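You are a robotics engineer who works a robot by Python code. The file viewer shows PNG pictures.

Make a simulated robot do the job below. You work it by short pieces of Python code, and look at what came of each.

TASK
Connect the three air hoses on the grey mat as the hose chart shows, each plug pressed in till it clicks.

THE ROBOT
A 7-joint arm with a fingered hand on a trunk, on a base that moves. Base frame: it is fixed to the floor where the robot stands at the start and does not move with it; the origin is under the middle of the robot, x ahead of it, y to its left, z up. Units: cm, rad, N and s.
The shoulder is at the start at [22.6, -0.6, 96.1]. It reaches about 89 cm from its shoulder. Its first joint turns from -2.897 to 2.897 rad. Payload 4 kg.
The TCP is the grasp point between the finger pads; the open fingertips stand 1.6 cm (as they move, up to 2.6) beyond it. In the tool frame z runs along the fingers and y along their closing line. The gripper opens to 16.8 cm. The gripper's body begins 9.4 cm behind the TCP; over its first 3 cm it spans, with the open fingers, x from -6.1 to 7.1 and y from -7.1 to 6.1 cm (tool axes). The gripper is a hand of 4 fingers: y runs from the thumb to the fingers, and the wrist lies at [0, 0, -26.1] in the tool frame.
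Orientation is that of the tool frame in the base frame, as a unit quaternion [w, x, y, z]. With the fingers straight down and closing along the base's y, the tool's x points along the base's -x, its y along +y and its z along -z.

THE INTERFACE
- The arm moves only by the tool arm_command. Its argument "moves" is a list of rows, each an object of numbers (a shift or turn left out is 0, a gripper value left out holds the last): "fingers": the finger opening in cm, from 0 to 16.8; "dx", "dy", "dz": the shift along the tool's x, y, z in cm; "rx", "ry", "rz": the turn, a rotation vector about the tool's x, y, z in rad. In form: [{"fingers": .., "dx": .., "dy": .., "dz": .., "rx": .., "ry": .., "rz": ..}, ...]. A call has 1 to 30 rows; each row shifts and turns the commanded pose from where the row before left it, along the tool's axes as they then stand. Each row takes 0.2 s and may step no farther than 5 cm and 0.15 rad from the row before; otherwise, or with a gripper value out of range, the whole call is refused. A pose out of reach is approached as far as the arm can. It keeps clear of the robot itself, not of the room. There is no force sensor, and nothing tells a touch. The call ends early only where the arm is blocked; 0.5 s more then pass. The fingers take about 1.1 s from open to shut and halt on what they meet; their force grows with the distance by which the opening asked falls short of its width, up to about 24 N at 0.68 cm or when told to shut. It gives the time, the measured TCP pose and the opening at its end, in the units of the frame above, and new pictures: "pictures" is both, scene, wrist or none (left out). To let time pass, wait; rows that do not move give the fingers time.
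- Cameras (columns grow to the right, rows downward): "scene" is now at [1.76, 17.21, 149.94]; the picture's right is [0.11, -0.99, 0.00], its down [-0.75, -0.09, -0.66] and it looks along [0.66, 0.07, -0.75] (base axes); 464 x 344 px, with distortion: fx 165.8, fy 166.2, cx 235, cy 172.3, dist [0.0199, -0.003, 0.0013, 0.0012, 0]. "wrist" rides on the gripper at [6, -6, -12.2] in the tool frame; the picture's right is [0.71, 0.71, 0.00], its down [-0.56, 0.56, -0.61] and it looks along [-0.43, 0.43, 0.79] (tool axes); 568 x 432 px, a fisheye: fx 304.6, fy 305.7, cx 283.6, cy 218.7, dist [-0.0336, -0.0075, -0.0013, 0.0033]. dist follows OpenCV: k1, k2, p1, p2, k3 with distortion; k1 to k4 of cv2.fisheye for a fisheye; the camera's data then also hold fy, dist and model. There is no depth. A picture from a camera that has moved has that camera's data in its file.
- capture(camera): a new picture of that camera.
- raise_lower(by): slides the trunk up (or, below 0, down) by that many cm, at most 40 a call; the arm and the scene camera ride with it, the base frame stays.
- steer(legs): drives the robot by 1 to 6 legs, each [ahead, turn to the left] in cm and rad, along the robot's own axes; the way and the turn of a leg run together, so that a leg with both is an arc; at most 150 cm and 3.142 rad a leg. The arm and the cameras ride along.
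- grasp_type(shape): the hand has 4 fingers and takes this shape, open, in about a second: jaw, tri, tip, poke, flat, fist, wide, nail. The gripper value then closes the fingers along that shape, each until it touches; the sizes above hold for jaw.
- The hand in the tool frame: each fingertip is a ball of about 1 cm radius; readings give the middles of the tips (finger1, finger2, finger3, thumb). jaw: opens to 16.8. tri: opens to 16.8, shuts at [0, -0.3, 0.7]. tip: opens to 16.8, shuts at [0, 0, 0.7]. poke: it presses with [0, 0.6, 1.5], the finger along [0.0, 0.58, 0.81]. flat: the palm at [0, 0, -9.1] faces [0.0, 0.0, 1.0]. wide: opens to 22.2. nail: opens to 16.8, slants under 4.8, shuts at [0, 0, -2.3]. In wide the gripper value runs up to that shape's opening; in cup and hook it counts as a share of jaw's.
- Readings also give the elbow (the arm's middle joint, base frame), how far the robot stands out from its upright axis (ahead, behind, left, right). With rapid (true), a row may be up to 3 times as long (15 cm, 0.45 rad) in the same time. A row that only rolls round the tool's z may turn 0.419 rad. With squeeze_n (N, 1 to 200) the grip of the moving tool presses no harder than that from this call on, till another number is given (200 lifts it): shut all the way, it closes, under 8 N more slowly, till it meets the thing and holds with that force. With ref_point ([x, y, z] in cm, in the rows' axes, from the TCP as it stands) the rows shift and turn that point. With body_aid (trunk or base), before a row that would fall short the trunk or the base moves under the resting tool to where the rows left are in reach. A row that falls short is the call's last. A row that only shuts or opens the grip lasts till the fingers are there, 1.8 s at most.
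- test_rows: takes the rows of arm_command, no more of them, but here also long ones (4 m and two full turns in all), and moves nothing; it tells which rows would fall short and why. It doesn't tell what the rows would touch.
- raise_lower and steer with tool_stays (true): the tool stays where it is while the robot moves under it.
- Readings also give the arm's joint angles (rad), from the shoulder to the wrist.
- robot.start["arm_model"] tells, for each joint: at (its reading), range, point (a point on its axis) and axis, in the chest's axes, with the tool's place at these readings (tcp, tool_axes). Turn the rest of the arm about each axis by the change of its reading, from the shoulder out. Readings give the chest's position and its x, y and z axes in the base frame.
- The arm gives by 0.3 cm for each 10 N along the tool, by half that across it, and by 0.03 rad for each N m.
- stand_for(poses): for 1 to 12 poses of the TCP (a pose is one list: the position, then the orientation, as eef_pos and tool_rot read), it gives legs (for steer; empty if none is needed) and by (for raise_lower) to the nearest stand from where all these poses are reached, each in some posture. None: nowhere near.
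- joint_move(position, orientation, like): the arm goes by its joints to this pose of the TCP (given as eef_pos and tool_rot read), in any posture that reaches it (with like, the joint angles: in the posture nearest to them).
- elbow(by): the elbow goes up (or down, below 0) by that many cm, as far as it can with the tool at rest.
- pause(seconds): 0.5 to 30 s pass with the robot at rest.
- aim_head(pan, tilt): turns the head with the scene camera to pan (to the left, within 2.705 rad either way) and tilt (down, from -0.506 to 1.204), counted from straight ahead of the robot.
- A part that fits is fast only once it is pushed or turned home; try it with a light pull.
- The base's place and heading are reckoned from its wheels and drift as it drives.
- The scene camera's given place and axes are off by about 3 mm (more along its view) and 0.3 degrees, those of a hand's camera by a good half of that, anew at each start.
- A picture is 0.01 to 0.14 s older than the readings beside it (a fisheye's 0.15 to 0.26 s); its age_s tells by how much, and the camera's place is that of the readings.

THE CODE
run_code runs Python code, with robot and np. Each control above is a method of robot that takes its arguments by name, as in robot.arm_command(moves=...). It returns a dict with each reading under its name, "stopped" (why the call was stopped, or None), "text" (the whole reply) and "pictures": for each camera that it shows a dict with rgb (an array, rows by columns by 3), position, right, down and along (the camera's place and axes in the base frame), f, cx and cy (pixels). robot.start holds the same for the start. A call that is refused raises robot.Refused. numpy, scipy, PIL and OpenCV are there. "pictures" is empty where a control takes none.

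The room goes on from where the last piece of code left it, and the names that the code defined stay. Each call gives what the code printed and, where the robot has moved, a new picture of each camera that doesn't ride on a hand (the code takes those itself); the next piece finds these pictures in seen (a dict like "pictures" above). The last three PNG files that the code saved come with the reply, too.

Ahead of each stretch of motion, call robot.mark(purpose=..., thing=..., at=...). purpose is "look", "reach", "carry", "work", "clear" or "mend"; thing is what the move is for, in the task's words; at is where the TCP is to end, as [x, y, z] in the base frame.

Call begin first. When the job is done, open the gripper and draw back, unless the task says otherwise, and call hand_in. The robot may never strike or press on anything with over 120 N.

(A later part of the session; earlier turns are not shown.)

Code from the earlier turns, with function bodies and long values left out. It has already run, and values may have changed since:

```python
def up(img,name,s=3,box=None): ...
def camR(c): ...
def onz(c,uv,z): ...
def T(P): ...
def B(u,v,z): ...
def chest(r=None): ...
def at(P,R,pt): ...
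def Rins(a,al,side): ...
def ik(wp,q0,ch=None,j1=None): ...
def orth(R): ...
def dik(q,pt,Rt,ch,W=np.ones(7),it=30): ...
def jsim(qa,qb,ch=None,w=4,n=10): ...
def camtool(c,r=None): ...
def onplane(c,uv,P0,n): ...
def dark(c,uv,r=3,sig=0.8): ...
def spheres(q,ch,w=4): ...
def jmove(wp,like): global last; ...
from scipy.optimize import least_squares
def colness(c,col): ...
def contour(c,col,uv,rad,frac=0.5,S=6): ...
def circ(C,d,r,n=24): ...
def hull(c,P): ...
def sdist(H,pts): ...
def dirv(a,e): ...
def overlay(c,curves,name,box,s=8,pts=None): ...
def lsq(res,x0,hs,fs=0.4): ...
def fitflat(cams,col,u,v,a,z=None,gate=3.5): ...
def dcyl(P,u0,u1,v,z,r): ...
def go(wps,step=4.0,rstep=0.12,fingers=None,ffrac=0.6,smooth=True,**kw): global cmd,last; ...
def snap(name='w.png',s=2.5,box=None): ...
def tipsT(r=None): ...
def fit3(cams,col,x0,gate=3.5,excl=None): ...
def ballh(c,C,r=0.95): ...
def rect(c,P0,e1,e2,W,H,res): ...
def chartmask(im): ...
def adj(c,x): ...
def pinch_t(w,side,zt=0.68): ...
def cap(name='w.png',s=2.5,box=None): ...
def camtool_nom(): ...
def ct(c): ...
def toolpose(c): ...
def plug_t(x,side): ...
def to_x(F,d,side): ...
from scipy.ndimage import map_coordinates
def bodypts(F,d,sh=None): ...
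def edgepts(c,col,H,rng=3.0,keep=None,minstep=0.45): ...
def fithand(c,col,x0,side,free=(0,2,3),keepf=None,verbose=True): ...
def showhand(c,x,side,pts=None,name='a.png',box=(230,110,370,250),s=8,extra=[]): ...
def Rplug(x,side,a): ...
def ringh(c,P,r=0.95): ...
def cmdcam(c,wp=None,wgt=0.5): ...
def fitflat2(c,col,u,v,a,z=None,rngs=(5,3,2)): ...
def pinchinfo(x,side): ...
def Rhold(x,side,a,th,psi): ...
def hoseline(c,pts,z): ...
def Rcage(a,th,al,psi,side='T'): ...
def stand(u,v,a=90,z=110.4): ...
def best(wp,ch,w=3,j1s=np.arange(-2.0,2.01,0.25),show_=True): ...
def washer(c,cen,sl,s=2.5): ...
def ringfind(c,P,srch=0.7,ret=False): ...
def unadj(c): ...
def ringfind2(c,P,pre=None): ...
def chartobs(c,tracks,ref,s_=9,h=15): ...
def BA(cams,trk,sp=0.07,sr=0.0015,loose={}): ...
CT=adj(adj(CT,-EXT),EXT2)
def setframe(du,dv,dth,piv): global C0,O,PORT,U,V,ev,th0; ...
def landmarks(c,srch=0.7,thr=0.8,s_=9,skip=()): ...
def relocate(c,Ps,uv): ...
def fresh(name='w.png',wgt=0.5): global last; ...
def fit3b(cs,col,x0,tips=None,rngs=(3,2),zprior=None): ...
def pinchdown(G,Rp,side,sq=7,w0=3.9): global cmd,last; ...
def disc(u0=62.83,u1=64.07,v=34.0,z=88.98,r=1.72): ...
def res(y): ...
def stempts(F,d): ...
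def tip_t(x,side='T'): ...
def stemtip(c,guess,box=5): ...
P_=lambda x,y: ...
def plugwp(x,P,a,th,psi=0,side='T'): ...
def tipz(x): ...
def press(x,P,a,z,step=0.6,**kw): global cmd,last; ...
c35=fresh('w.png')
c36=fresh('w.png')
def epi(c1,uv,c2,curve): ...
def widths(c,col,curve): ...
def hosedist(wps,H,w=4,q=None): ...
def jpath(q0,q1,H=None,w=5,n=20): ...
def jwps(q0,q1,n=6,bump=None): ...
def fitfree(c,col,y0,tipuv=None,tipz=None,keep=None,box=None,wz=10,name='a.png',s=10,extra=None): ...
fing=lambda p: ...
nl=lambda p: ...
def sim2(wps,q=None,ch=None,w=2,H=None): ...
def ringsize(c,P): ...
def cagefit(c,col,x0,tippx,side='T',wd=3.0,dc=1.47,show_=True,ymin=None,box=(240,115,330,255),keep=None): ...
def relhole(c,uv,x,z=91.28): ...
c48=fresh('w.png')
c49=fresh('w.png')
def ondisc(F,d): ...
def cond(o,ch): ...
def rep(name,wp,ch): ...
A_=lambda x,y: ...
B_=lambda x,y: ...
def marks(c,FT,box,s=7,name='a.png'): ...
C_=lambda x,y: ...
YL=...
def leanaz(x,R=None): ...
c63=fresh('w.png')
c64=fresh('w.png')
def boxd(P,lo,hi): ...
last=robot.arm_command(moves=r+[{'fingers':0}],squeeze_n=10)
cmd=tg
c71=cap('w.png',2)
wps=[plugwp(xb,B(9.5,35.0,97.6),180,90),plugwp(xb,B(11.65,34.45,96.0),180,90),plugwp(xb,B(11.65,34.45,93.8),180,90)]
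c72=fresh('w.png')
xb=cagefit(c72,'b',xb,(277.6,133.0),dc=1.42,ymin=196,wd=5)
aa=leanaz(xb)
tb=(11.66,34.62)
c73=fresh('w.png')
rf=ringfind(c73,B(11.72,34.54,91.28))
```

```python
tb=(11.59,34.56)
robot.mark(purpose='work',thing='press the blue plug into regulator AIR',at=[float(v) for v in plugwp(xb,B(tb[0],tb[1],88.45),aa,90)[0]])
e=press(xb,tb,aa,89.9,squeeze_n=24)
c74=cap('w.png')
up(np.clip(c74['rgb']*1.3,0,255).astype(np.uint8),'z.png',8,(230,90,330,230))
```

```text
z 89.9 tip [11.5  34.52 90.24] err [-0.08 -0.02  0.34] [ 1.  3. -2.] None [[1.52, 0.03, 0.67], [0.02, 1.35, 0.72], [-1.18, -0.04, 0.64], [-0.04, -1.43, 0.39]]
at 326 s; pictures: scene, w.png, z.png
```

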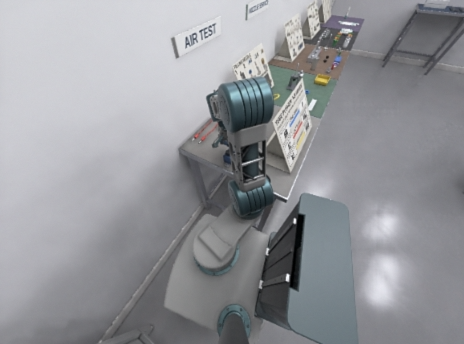

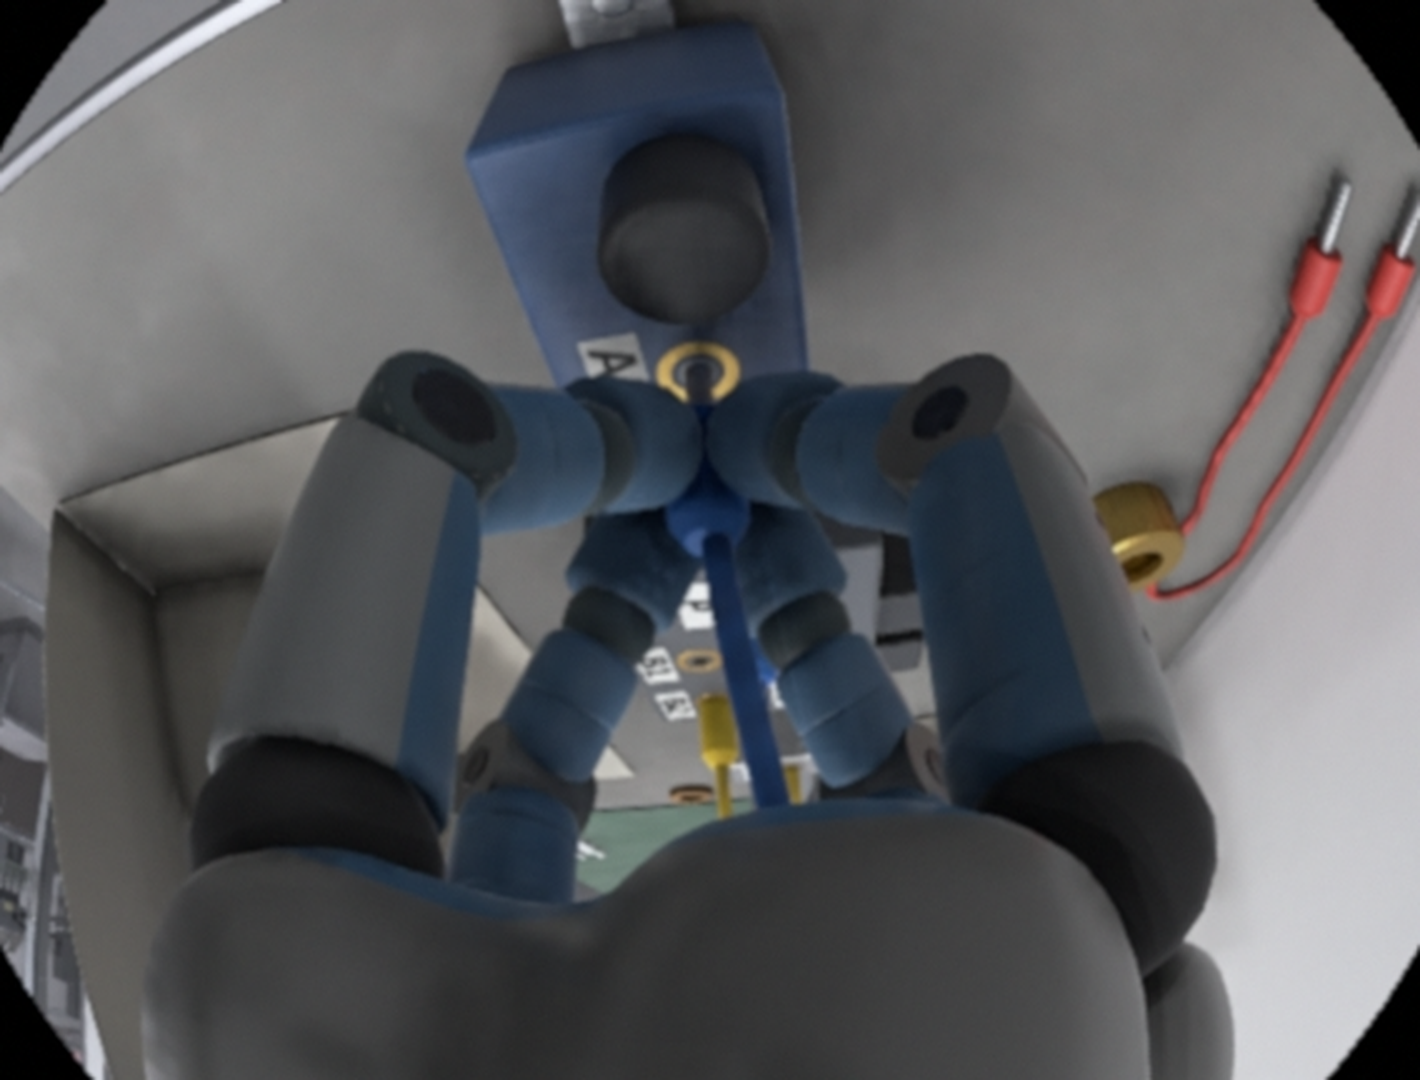

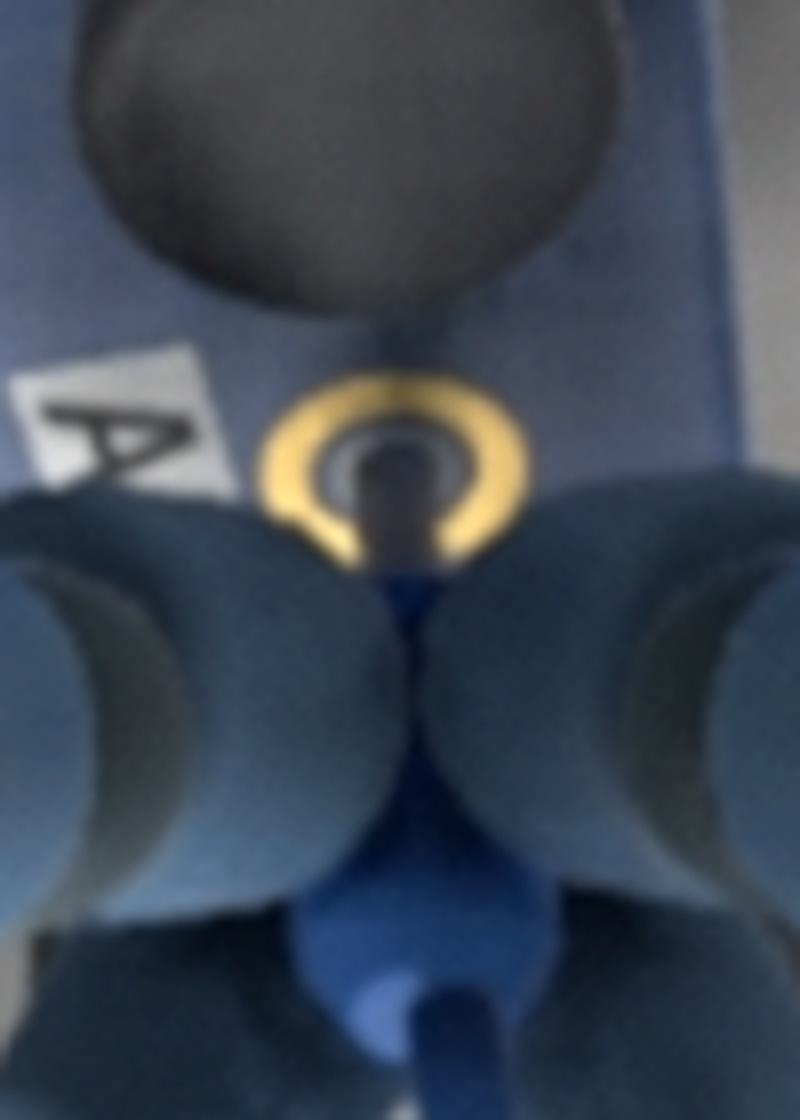

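```python
def knobfit(cs,pts):
    pass
wp=plugwp(xb,B(11.55,34.54,88.3),aa,90);q,e=dik(np.array(last['joint angles']),wp[0],wp[1],chest())
for zt in (93.5,94.2):
  o=[]
  for nm,c_,r_ in spheres(q,chest(),1.2):
    t=T(c_);dr=max(np.hypot(t[0]-6.9,t[1]-34.9)-1.55,0);dz=max(t[2]-zt,0);o.append((round(np.hypot(dr,dz)-r_,2),nm))
  p,R=wp
  for t in last['fingertips']:
    t=T(p+R@np.array(t));dr=max(np.hypot(t[0]-6.9,t[1]-34.9)-1.55,0);dz=max(t[2]-zt,0);o.append((round(np.hypot(dr,dz)-1,2),'tip'))
  print(sorted(o)[:4])
if sorted(o)[0][0]>0.3:
    tb=(11.55,34.54)
    e=press(xb,tb,aa,87.25)
    c75=cap('w.png')
    up(np.clip(c75['rgb']*1.3,0,255).astype(np.uint8),'z.png',8,(230,90,330,230))
```

```text
[(np.float64(0.32), 'dist'), (np.float64(0.43), 'dist'), (np.float64(0.66), 'dist'), (np.float64(0.9), 'dist')]
[(np.float64(0.15), 'dist'), (np.float64(0.32), 'dist'), (np.float64(0.57), 'dist'), (np.float64(0.64), 'dist')]
at 326 s; pictures: none, as the robot has not moved
```

```python
def cylpts(u,v,r,z0,z1,n=48):
    an=np.linspace(0,2*np.pi,n,endpoint=False);return np.array([B(u+r*np.cos(a),v+r*np.sin(a),z) for z in(z0,z1) for a in an])
def knobedges(c,H,rng):
    im=c['rgb'].astype(float);g=im[...,2]-im[...,0]
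    H=H.reshape(-1,2).astype(float);Hc=np.r_[H,H[:1]];s_=np.r_[0,np.cumsum(np.linalg.norm(np.diff(Hc,axis=0),axis=1))]
    f=lambda t:np.c_[np.interp(t%s_[-1],s_,Hc[:,0]),np.interp(t%s_[-1],s_,Hc[:,1])]
    t=np.arange(0,s_[-1],2.0);P=f(t);tn=f(t+1)-f(t-1);tn/=np.linalg.norm(tn,axis=1)[:,None];n=np.c_[tn[:,1],-tn[:,0]];n*=np.sign(((P-H.mean(0))*n).sum(1))[:,None]
    ks=np.arange(-rng,rng+.01,0.25);out=[]
    for p,nn in zip(P,n):
        q=p+ks[:,None]*nn;v=map_coordinates(im[...,2],[q[:,1],q[:,0]],order=1);gr=np.convolve(np.gradient(v),np.ones(5)/5,'same');i=gr.argmax()
        if gr[i]>1.0: out.append(q[i])
    return np.array(out)
y=np.array([6.9,35.0,1.5,93.5]);cs=[c72,c73,c74]
for rng in(7,4,2.5):
    E=[knobedges(c,hull(c,cylpts(y[0],y[1],y[2],91.3,y[3])),rng) for c in cs]
    res=lambda y:np.concatenate([sdist(hull(c,cylpts(y[0],y[1],y[2],91.3,y[3])),e) for c,e in zip(cs,E)])
    s_=least_squares(res,y,jac=lambda y:np.array([(res(y+h)-res(y-h))/(2*h.sum()) for h in np.eye(4)*.02]).T,loss='soft_l1');y=s_.x
print(y,np.std(s_.fun));KN=y
overlay(c74,[hull(c74,cylpts(y[0],y[1],y[2],91.3,y[3]))],'a.png',(220,40,330,170),7,E[2])
for a_ in (aa-8,aa-4,aa,aa+4,aa+8,aa+12):
    wp=plugwp(xb,B(11.55,34.54,88.3),a_,90);q,e=dik(np.array(last['joint angles']),wp[0],wp[1],chest());o=[]
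    for nm,c_,r_ in spheres(q,chest(),1.2):
        t=T(c_);dr=max(np.hypot(t[0]-y[0],t[1]-y[1])-y[2],0);dz=max(t[2]-y[3],0);o.append((float(round(np.hypot(dr,dz)-r_,2)),nm))
    print(a_,sorted(o)[:3])
```

```text
[ 6.97 34.88  1.45 93.38] 0.848776362433457
-186.59154593370002 [(-0.03, 'dist'), (0.14, 'dist'), (1.06, 'dist')]
-182.59154593370002 [(0.16, 'dist'), (0.33, 'dist'), (0.93, 'dist')]
-178.59154593370002 [(0.36, 'dist'), (0.54, 'dist'), (0.73, 'dist')]
-174.59154593370002 [(0.54, 'dist'), (0.56, 'dist'), (0.77, 'dist')]
-170.59154593370002 [(0.35, 'dist'), (0.63, 'dist'), (0.77, 'dist')]
-166.59154593370002 [(0.17, 'dist'), (0.47, 'dist'), (0.97, 'dist')]
at 326 s; pictures: a.png
```

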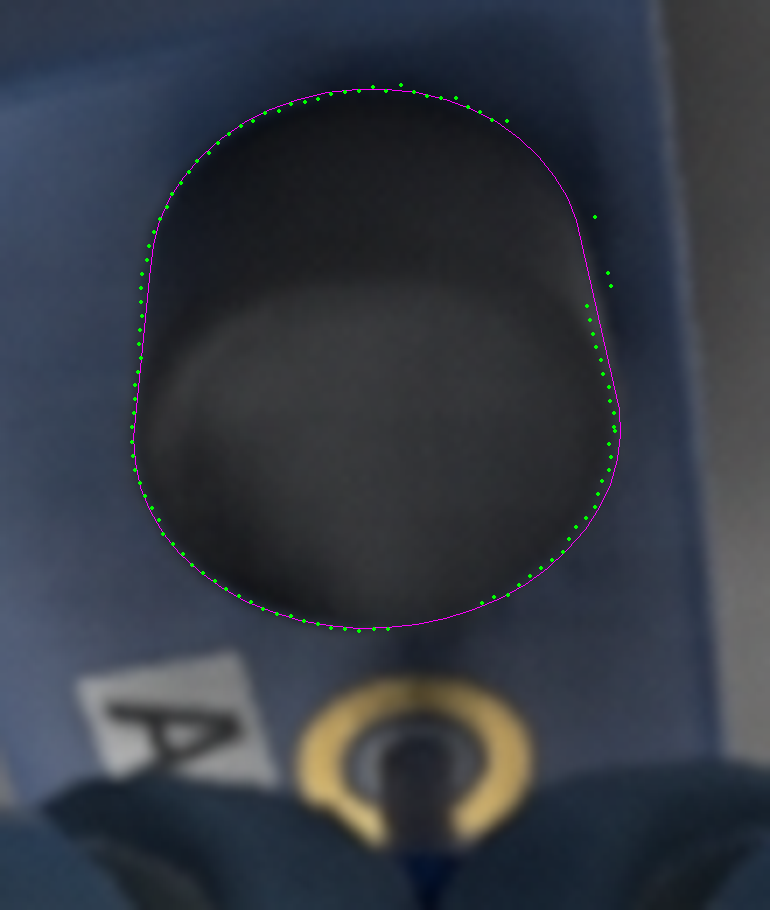

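```python
aa=aa+3;tb=(11.55,34.54)
e=press(xb,tb,aa,87.25)
c75=cap('w.png')
up(np.clip(c75['rgb']*1.3,0,255).astype(np.uint8),'z.png',8,(230,90,330,230))
```

```text
z 87.25 tip [11.7  34.54 88.43] err [ 0.11 -0.07  1.17] [ -2. -15.  -6.] None [[1.52, 0.03, 0.67], [0.02, 1.35, 0.72], [-1.18, -0.04, 0.64], [-0.04, -1.43, 0.39]]
at 328 s; pictures: scene, w.png, z.png
```

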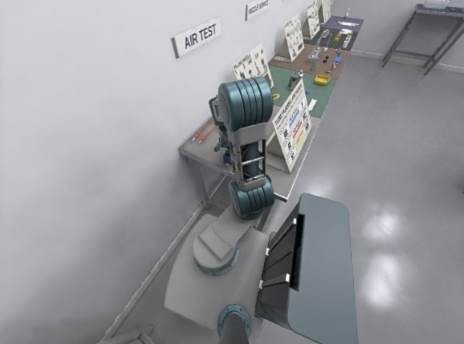

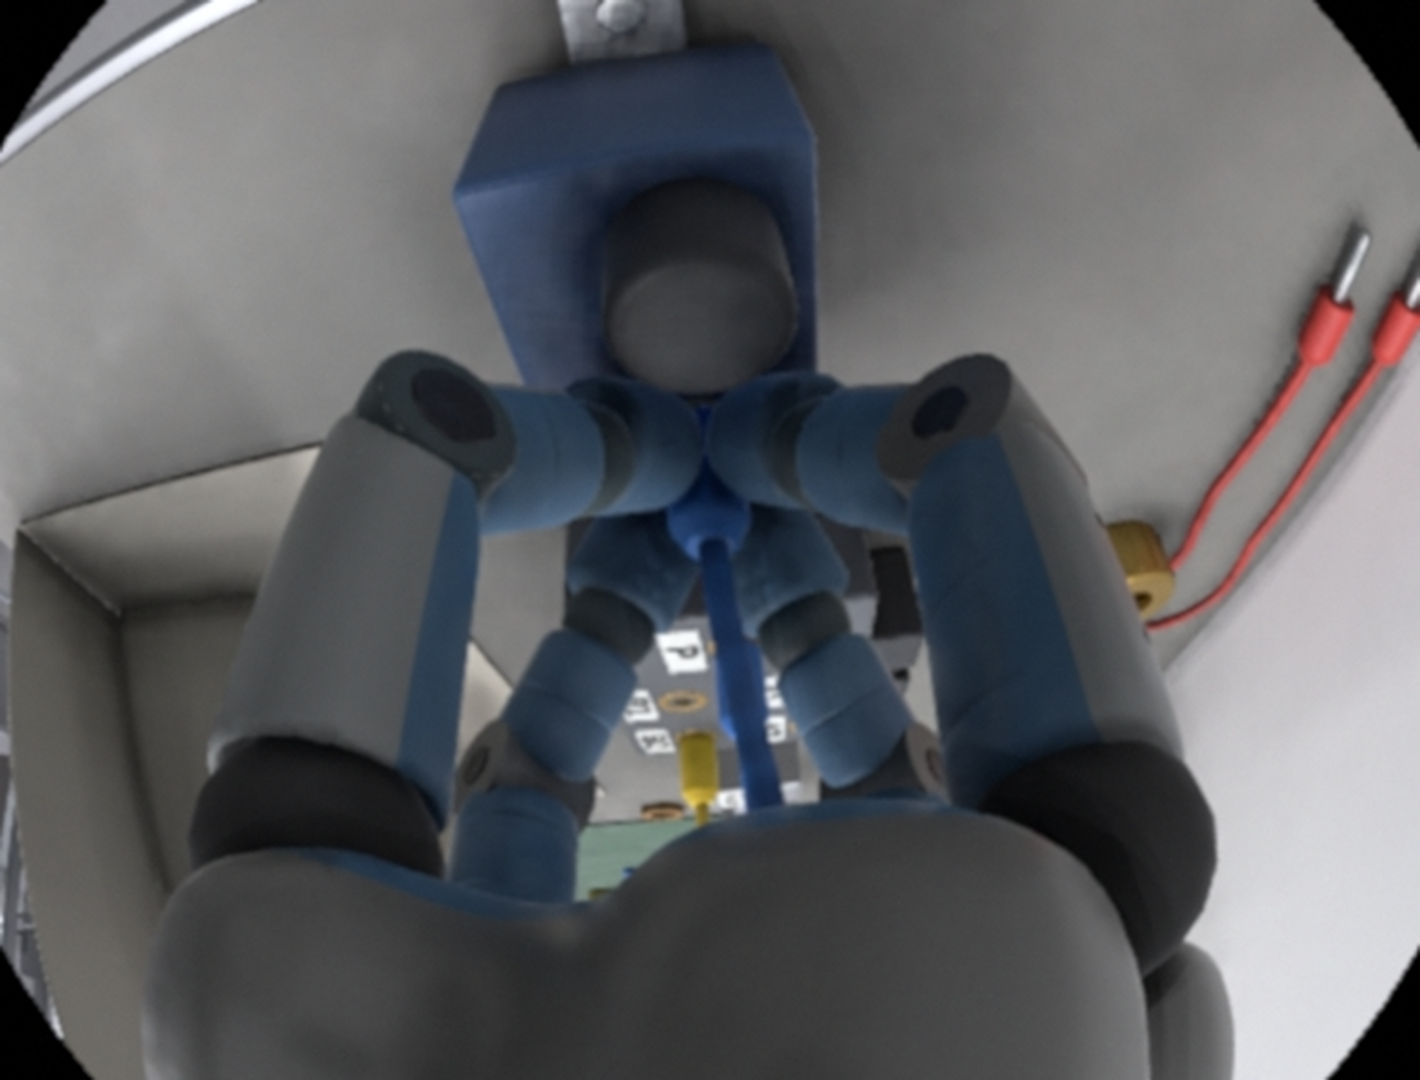

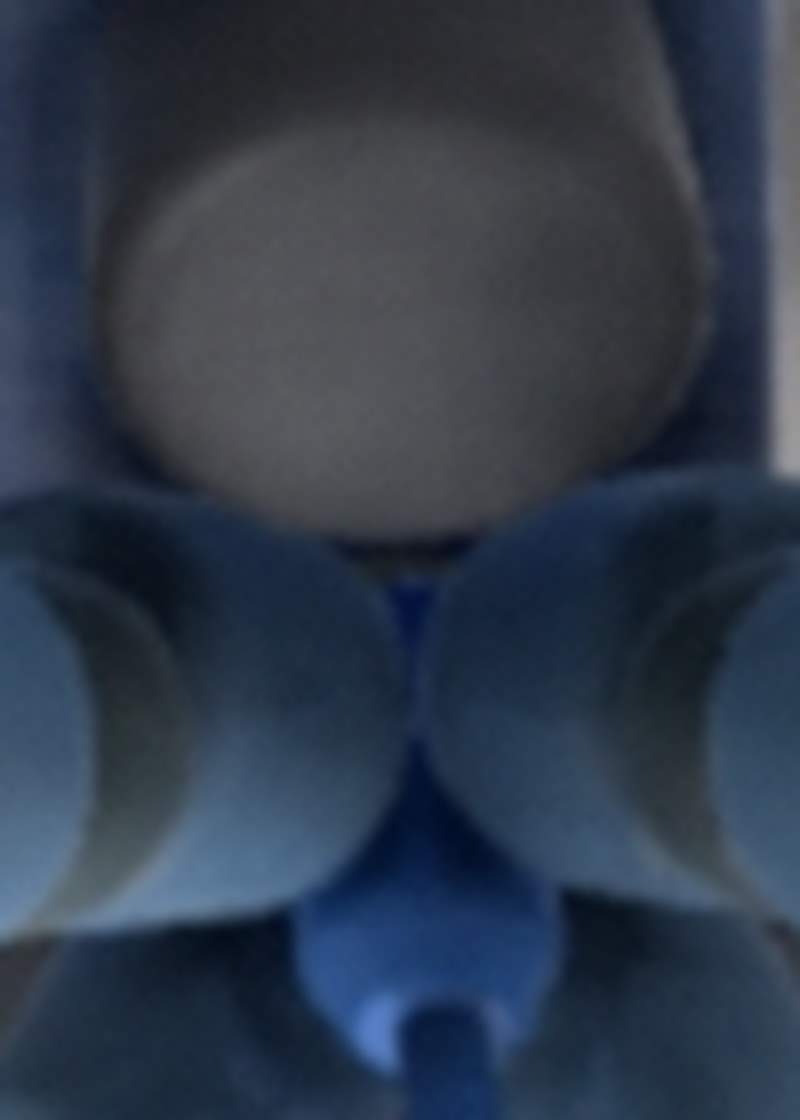

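```python
robot.mark(purpose='work',thing='light pull on the blue plug in AIR',at=[float(v) for v in plugwp(xb,B(11.62,34.54,88.7),aa,90)[0]])
e=press(xb,(11.62,34.54),aa,89.15)
c76=cap('w.png')
up(np.clip(c76['rgb']*1.3,0,255).astype(np.uint8),'z.png',8,(230,90,330,230))
```

```text
z 89.15 tip [11.69 34.55 88.88] err [ 0.09 -0.01 -0.27] [ 5. -3.  0.] None [[1.52, 0.03, 0.67], [0.02, 1.35, 0.72], [-1.18, -0.04, 0.64], [-0.02, -1.56, 0.34]]
at 329 s; pictures: scene, w.png, z.png
```

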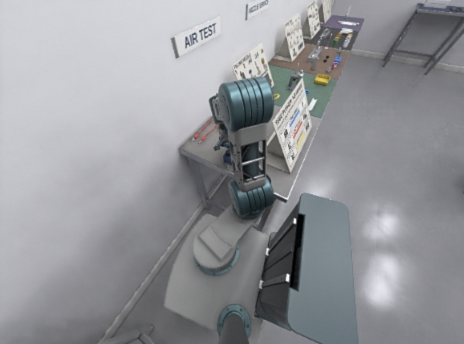

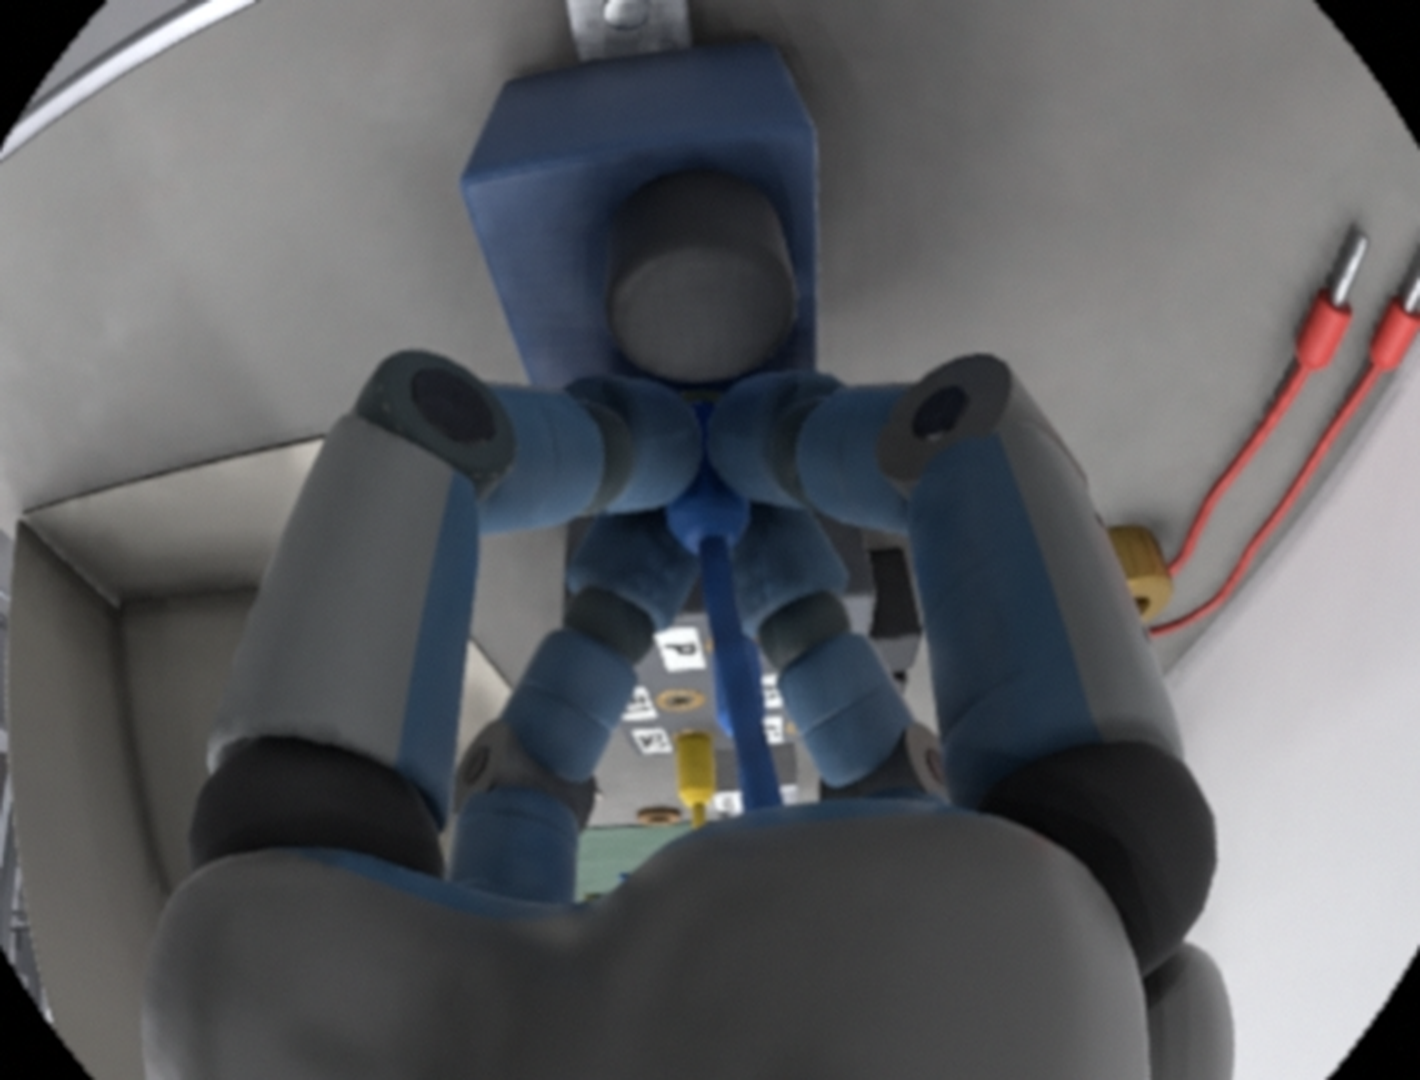

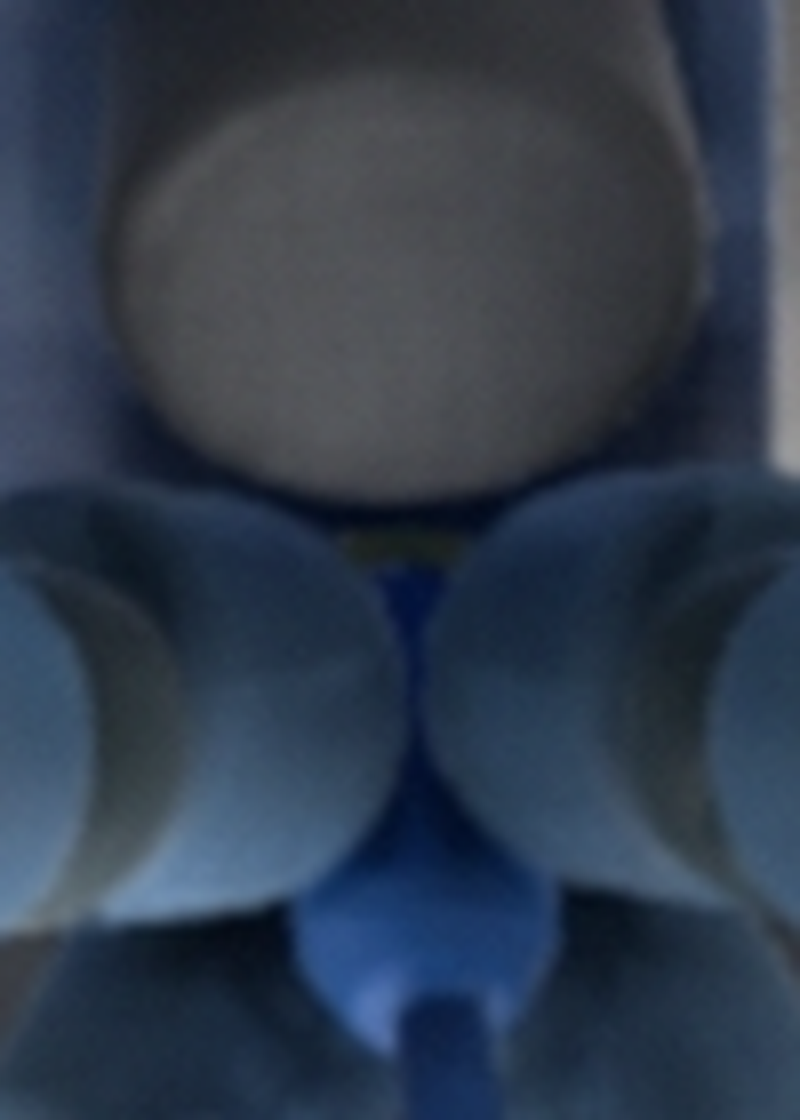

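```python
e=press(xb,(11.62,34.54),aa,89.45)
c77=cap('w.png')
W=np.concatenate([np.clip(c['rgb'][140:230,260:305]*2.2,0,255).astype(np.uint8) for c in (c75,c76,c77)],1);up(W,'z.png',10)
```

```text
z 89.45 tip [11.66 34.49 89.2 ] err [ 0.06 -0.07 -0.25] [ 5. -3.  0.] None [[1.52, 0.03, 0.67], [0.02, 1.35, 0.72], [-1.18, -0.04, 0.64], [-0.02, -1.56, 0.34]]
at 329 s; pictures: scene, w.png, z.png
```

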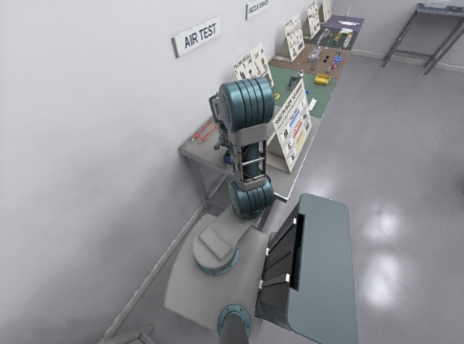

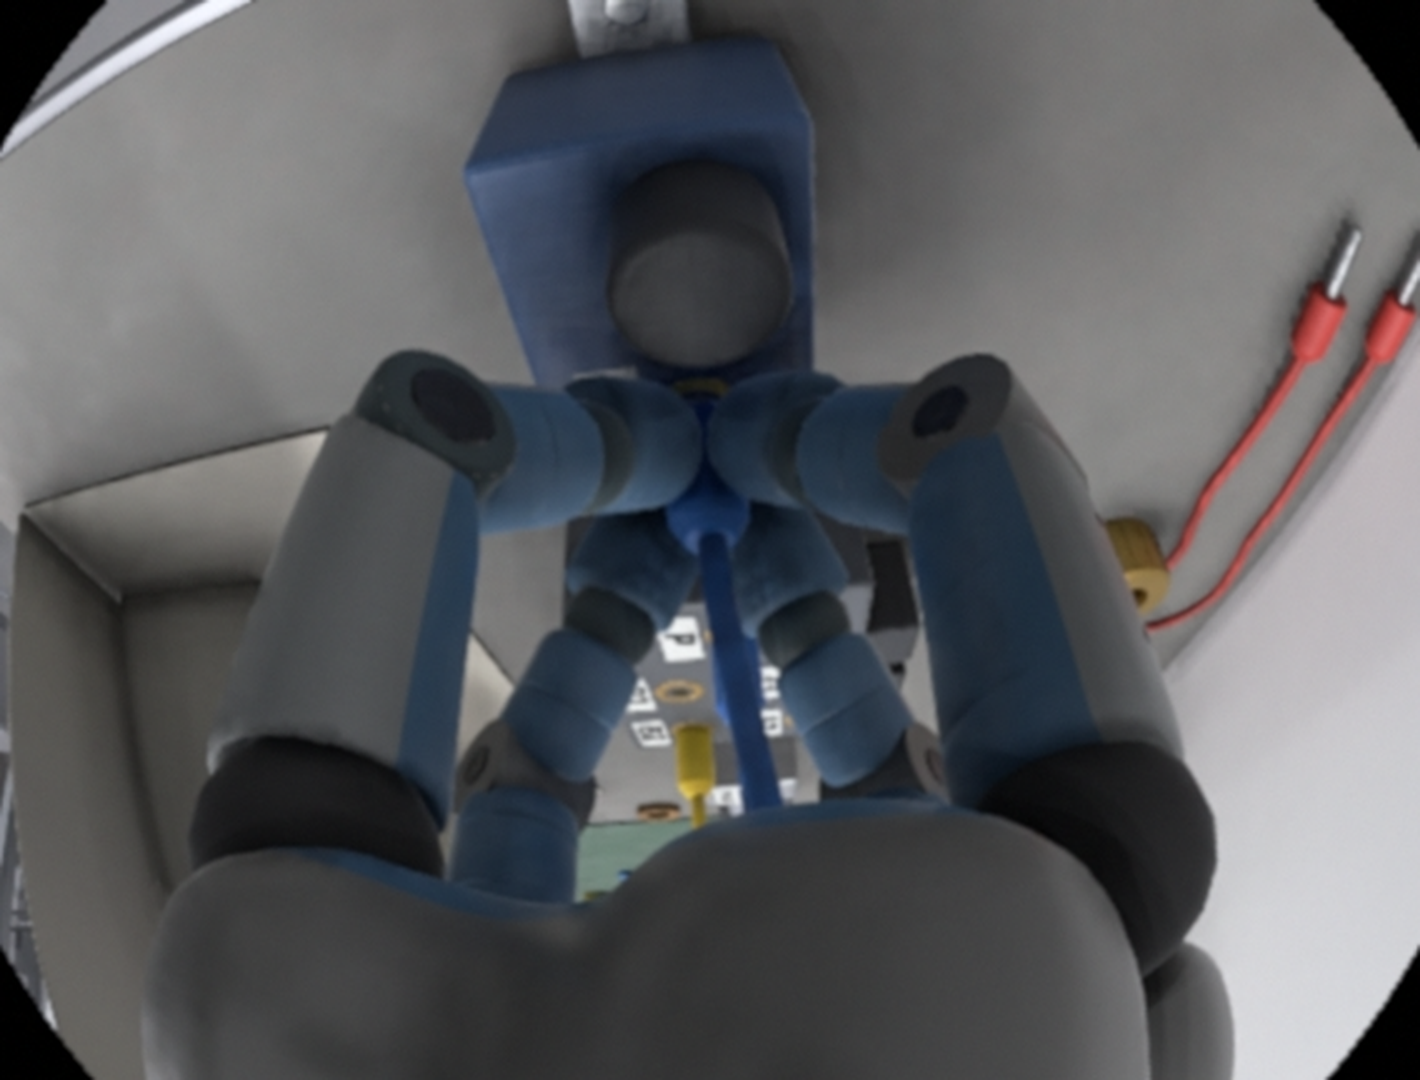

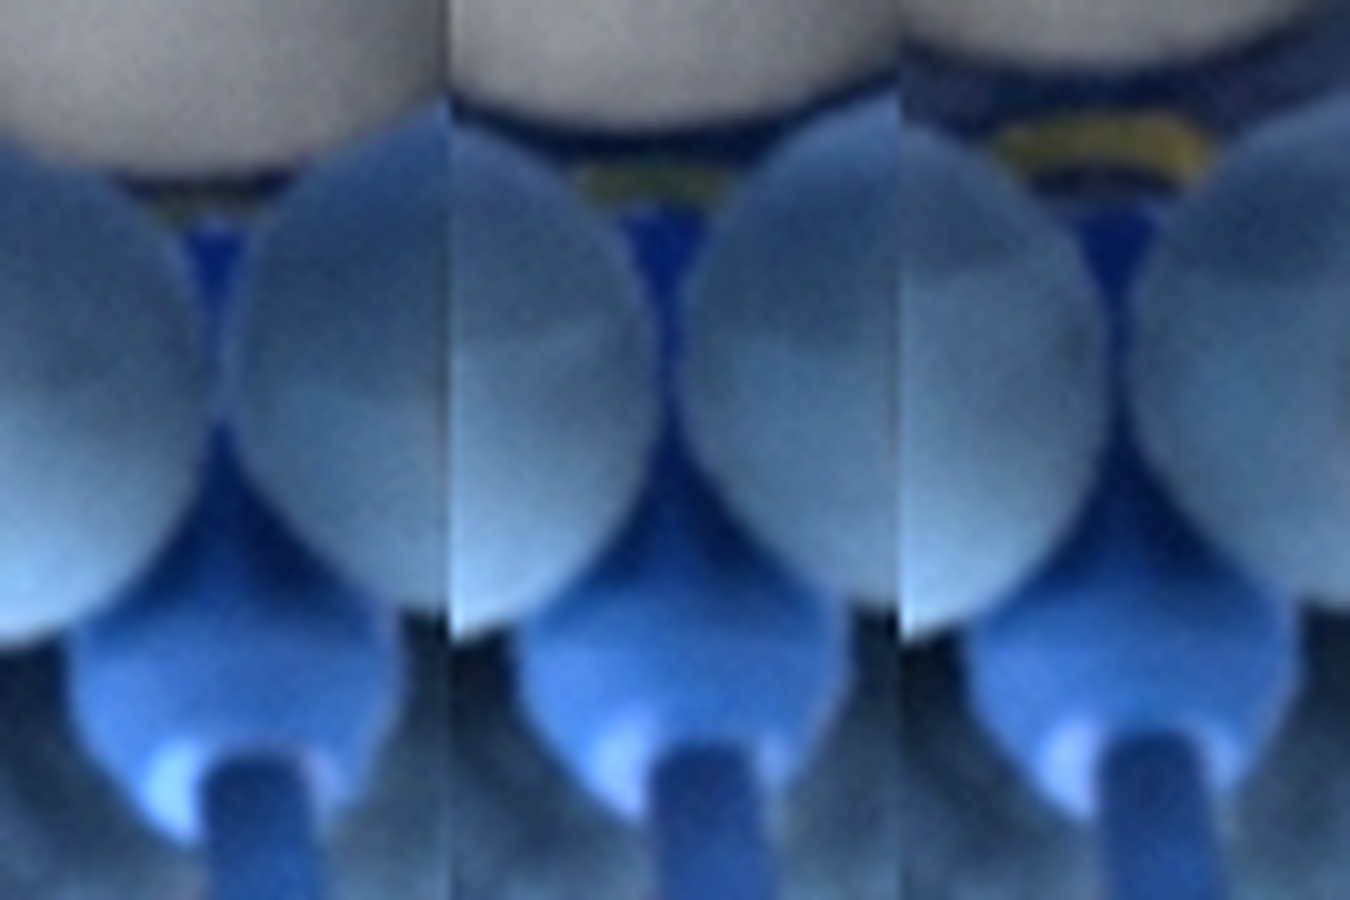

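```python
robot.mark(purpose='mend',thing='blue plug that did not latch in AIR: lift it clear and press again',at=[float(v) for v in plugwp(xb,B(11.62,34.54,92.0),aa,90)[0]])
e=press(xb,(11.62,34.54),aa,92.0,step=0.9)
c78=fresh('w.png')
up(np.clip(c78['rgb']*1.3,0,255).astype(np.uint8),'z.png',10,(240,90,320,180))
rf=ringfind(c78,B(11.66,34.52,91.28));print(rf)
d=relhole(c78,rf[0],xb)
showhand(c78,xb,'T',None,'a.png',(240,100,330,240),8);
```

```text
z 92.0 tip [11.67 34.66 92.27] err [0.04 0.09 0.27] [-0. -6. -1.] None [[1.52, 0.03, 0.67], [0.02, 1.35, 0.72], [-1.18, -0.04, 0.64], [0.05, -1.4, 0.31]]
(array([275.66, 128.2 ]), 0.9095564484596252, array([ 0.  , -0.09]))
tip [11.63 34.51 92.02] hole [11.66 34.43 91.28] diff [ 0.03 -0.08 -0.74]
at 331 s; pictures: scene, w.png, z.png, a.png
```

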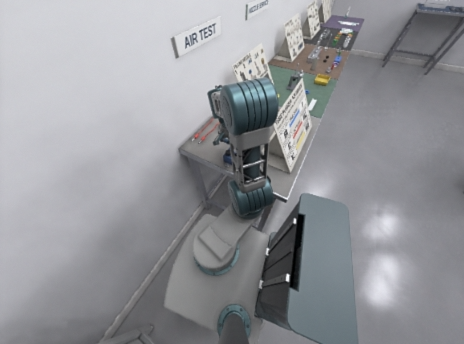

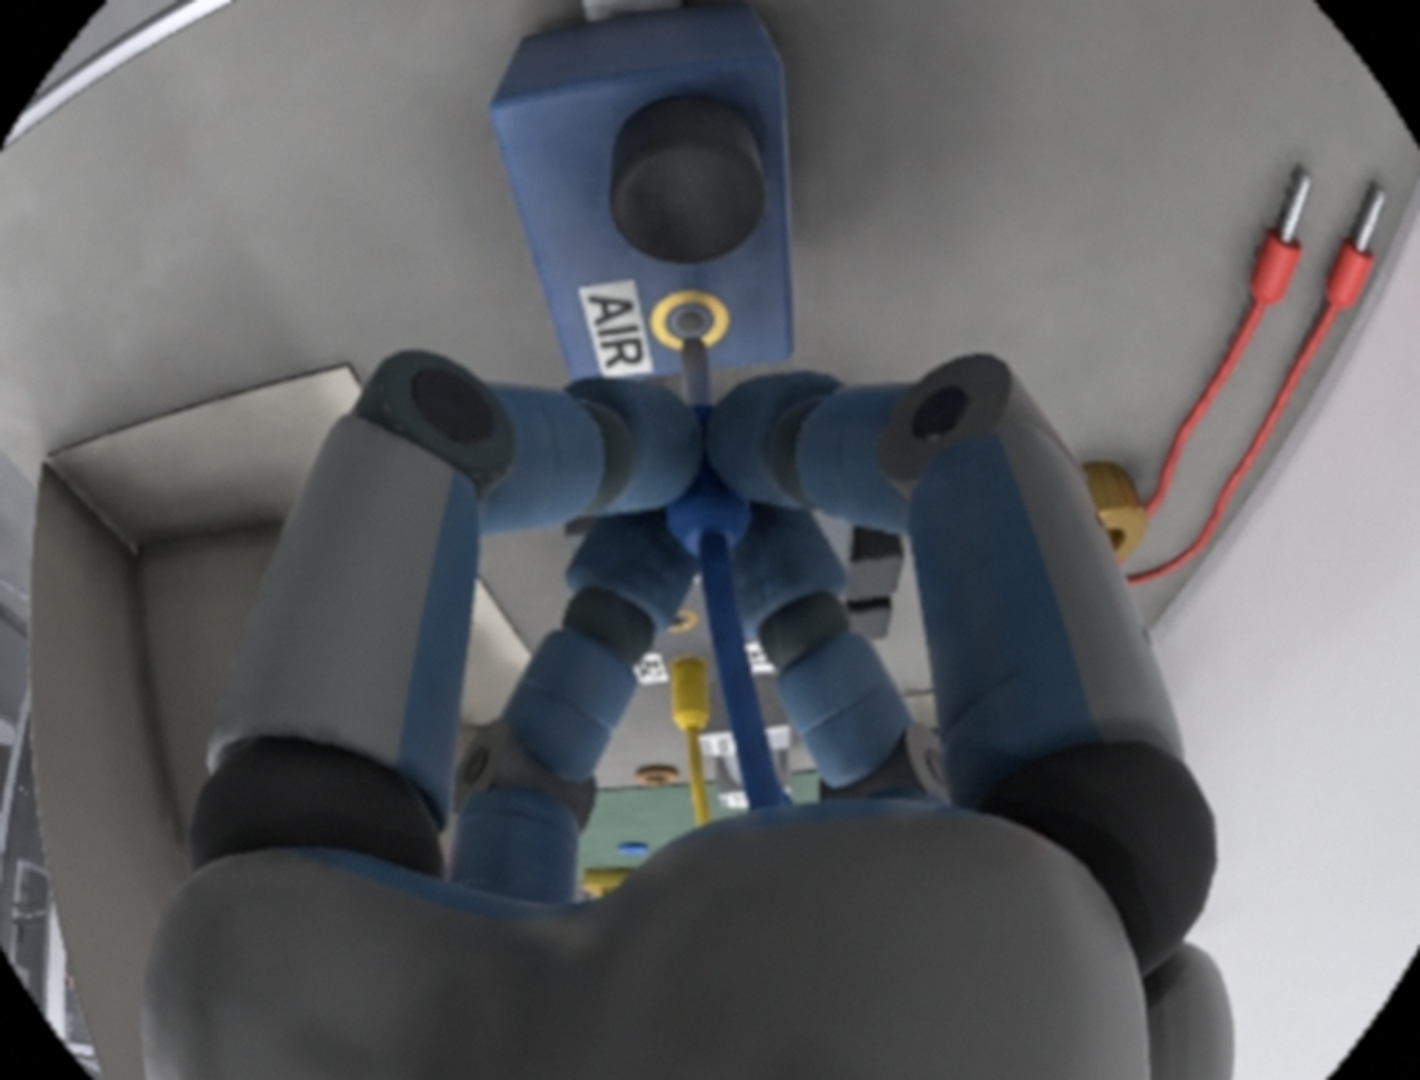

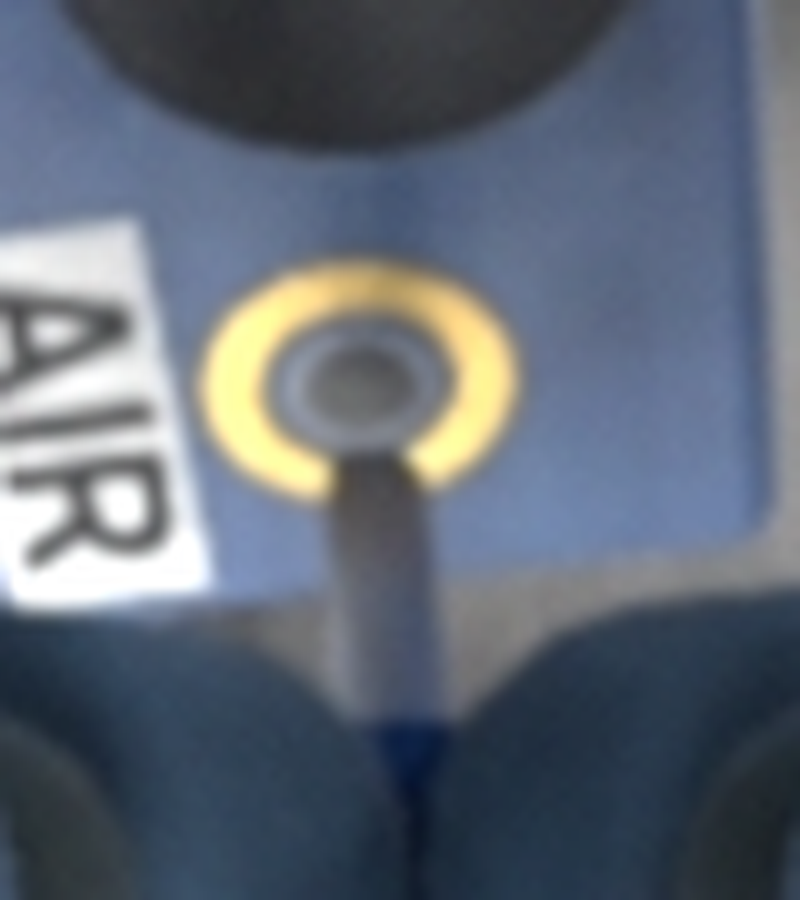

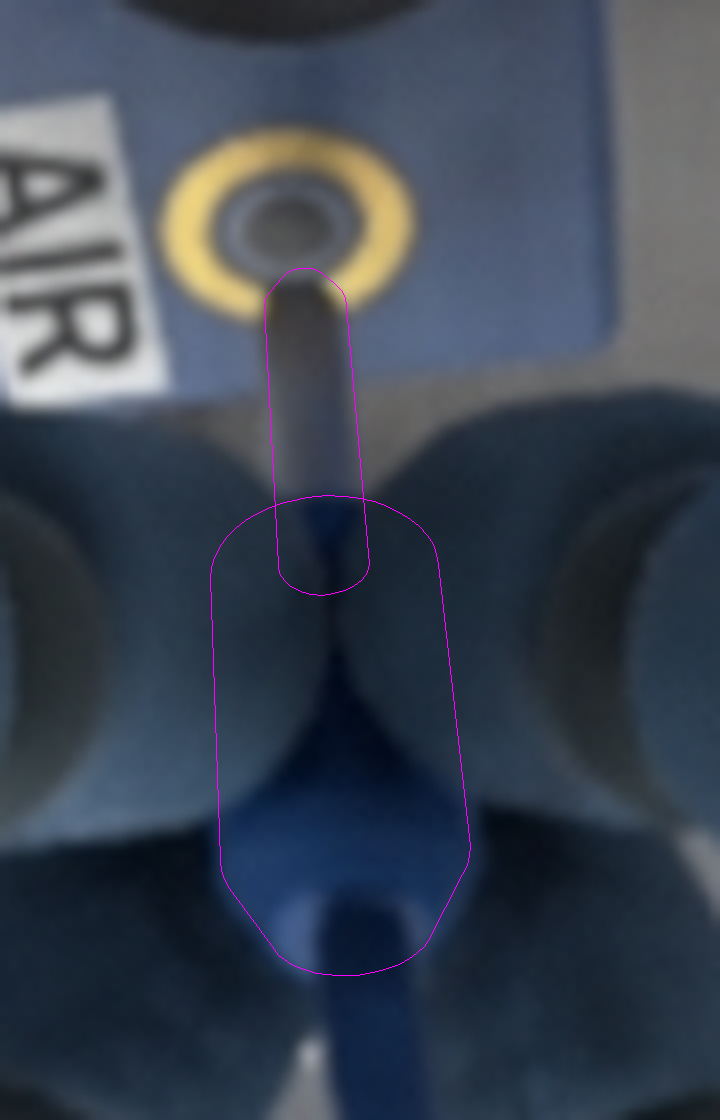

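```python
import re
L=sorted([(int(k[1:]),k) for k,v in list(globals().items()) if re.fullmatch(r'c\d+',k) and isinstance(v,dict) and 'rgb' in v])
for n,k in L:
    c=globals()[k]
    if c['rgb'].shape[0]!=432: continue
    Rc=camR(c)@camR(CT).T;pc=c['position']-Rc@CT['position']
    print(k,np.round(pc,2),np.round(Rc[:,2],2))
```

```text
c18 [ 75.28  34.93 102.87] [-0.29  0.61 -0.73]
c27 [77.71 28.14 94.1 ] [ 0.69  0.44 -0.57]
c28 [77.72 28.31 92.49] [ 0.7   0.44 -0.57]
c29 [77.81 28.29 92.26] [ 0.69  0.44 -0.57]
c30 [76.71 27.66 92.3 ] [ 0.74  0.56 -0.36]
c31 [76.68 27.68 94.71] [ 0.74  0.56 -0.36]
c32 [69.45 47.7  98.85] [ 0.12 -0.3  -0.95]
c33 [69.5  47.46 96.77] [ 0.09 -0.22 -0.97]
c34 [69.53 47.44 93.78] [ 0.09 -0.22 -0.97]
c35 [69.48 47.59 93.29] [ 0.09 -0.22 -0.97]
c36 [69.47 47.66 93.95] [ 0.09 -0.22 -0.97]
c37 [ 71.5   48.47 107.78] [ 0.03 -0.16 -0.99]
c38 [82.13 22.97 99.53] [ 0.45 -0.05 -0.89]
c39 [77.48 26.55 96.17] [ 0.25 -0.08 -0.97]
c40 [75.47 27.26 91.95] [ 0.26 -0.03 -0.97]
c41 [77.08 23.76 91.74] [ 0.31  0.02 -0.95]
c42 [79.64 24.48 90.63] [ 0.39  0.03 -0.92]
c43 [82.15 25.29 90.49] [ 0.4   0.05 -0.91]
c44 [83.54 25.83 89.56] [ 0.4   0.05 -0.91]
c45 [81.23 26.08 95.02] [ 0.44 -0.01 -0.9 ]
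c46 [63.66 57.37 98.22] [ 0.16 -0.18 -0.97]
c47 [63.78 57.44 96.67] [ 0.15 -0.17 -0.97]
c48 [63.77 57.59 92.91] [ 0.15 -0.16 -0.97]
c49 [63.7  57.51 93.86] [ 0.15 -0.16 -0.97]
c50 [ 63.24  62.85 105.49] [ 0.4  -0.09 -0.91]
c51 [72.15  9.72 92.17] [ 0.68 -0.26 -0.68]
c52 [72.22  9.51 88.72] [ 0.69 -0.26 -0.68]
c53 [72.18  9.53 88.79] [ 0.68 -0.26 -0.68]
c54 [77.17 27.93 93.05] [ 0.69  0.44 -0.57]
c55 [77.05 27.86 92.33] [ 0.77  0.45 -0.46]
c56 [76.78 27.69 92.12] [ 0.84  0.45 -0.29]
c57 [76.33 26.66 96.77] [ 0.8   0.43 -0.41]
c58 [ 75.21  17.83 134.01] [ 0.97  0.21 -0.09]
c61 [62.9  69.85 98.17] [-0.07  0.08 -0.99]
c62 [62.74 69.51 96.62] [-0.08  0.15 -0.99]
c63 [62.91 69.59 92.7 ] [-0.08  0.15 -0.99]
c64 [62.93 69.61 93.78] [-0.09  0.15 -0.98]
c65 [ 66.61  96.99 102.49] [ 0.21 -0.13 -0.97]
c66 [51.21 95.85 67.47] [-0.08 -0.54 -0.84]
c67 [51.22 95.86 67.47] [-0.08 -0.54 -0.84]
c68 [51.04 90.19 69.14] [ 0.03 -0.56 -0.83]
c69 [50.97 90.06 69.09] [ 0.03 -0.56 -0.83]
c70 [51.15 90.06 69.04] [ 0.04 -0.56 -0.83]
c71 [ 56.57  94.85 102.53] [ 0.09 -0.33 -0.94]
c72 [58.38 79.59 98.82] [ 0.13 -0.31 -0.94]
c73 [58.59 79.64 96.88] [ 0.14 -0.3  -0.95]
c74 [58.41 79.67 95.17] [ 0.14 -0.3  -0.95]
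c75 [58.41 79.66 93.54] [ 0.17 -0.29 -0.94]
c76 [58.51 79.69 94.  ] [ 0.15 -0.28 -0.95]
c77 [58.39 79.5  94.13] [ 0.15 -0.28 -0.95]
c78 [58.46 79.72 97.12] [ 0.16 -0.29 -0.95]
at 331 s; pictures: none, as the robot has not moved
```

```python
def strip(cs,box=(255,135,312,230),g=1.0,s=6,name='z.png'):
    o=[]
    for c in cs:
        a=c['rgb'][box[1]:box[3],box[0]:box[2]].astype(float);a=255*(np.clip(a/np.percentile(a,99),0,1))**0.7;o.append(a.astype(np.uint8));o.append(np.full((a.shape[0],1,3),255,np.uint8))
    up(np.concatenate(o,1),name,s)
strip([c35,c36,c48,c49],name='z1.png',s=7);strip([c63,c64,c75,c76],name='z2.png',s=7)
```

```text
at 331 s; pictures: z1.png, z2.png
```

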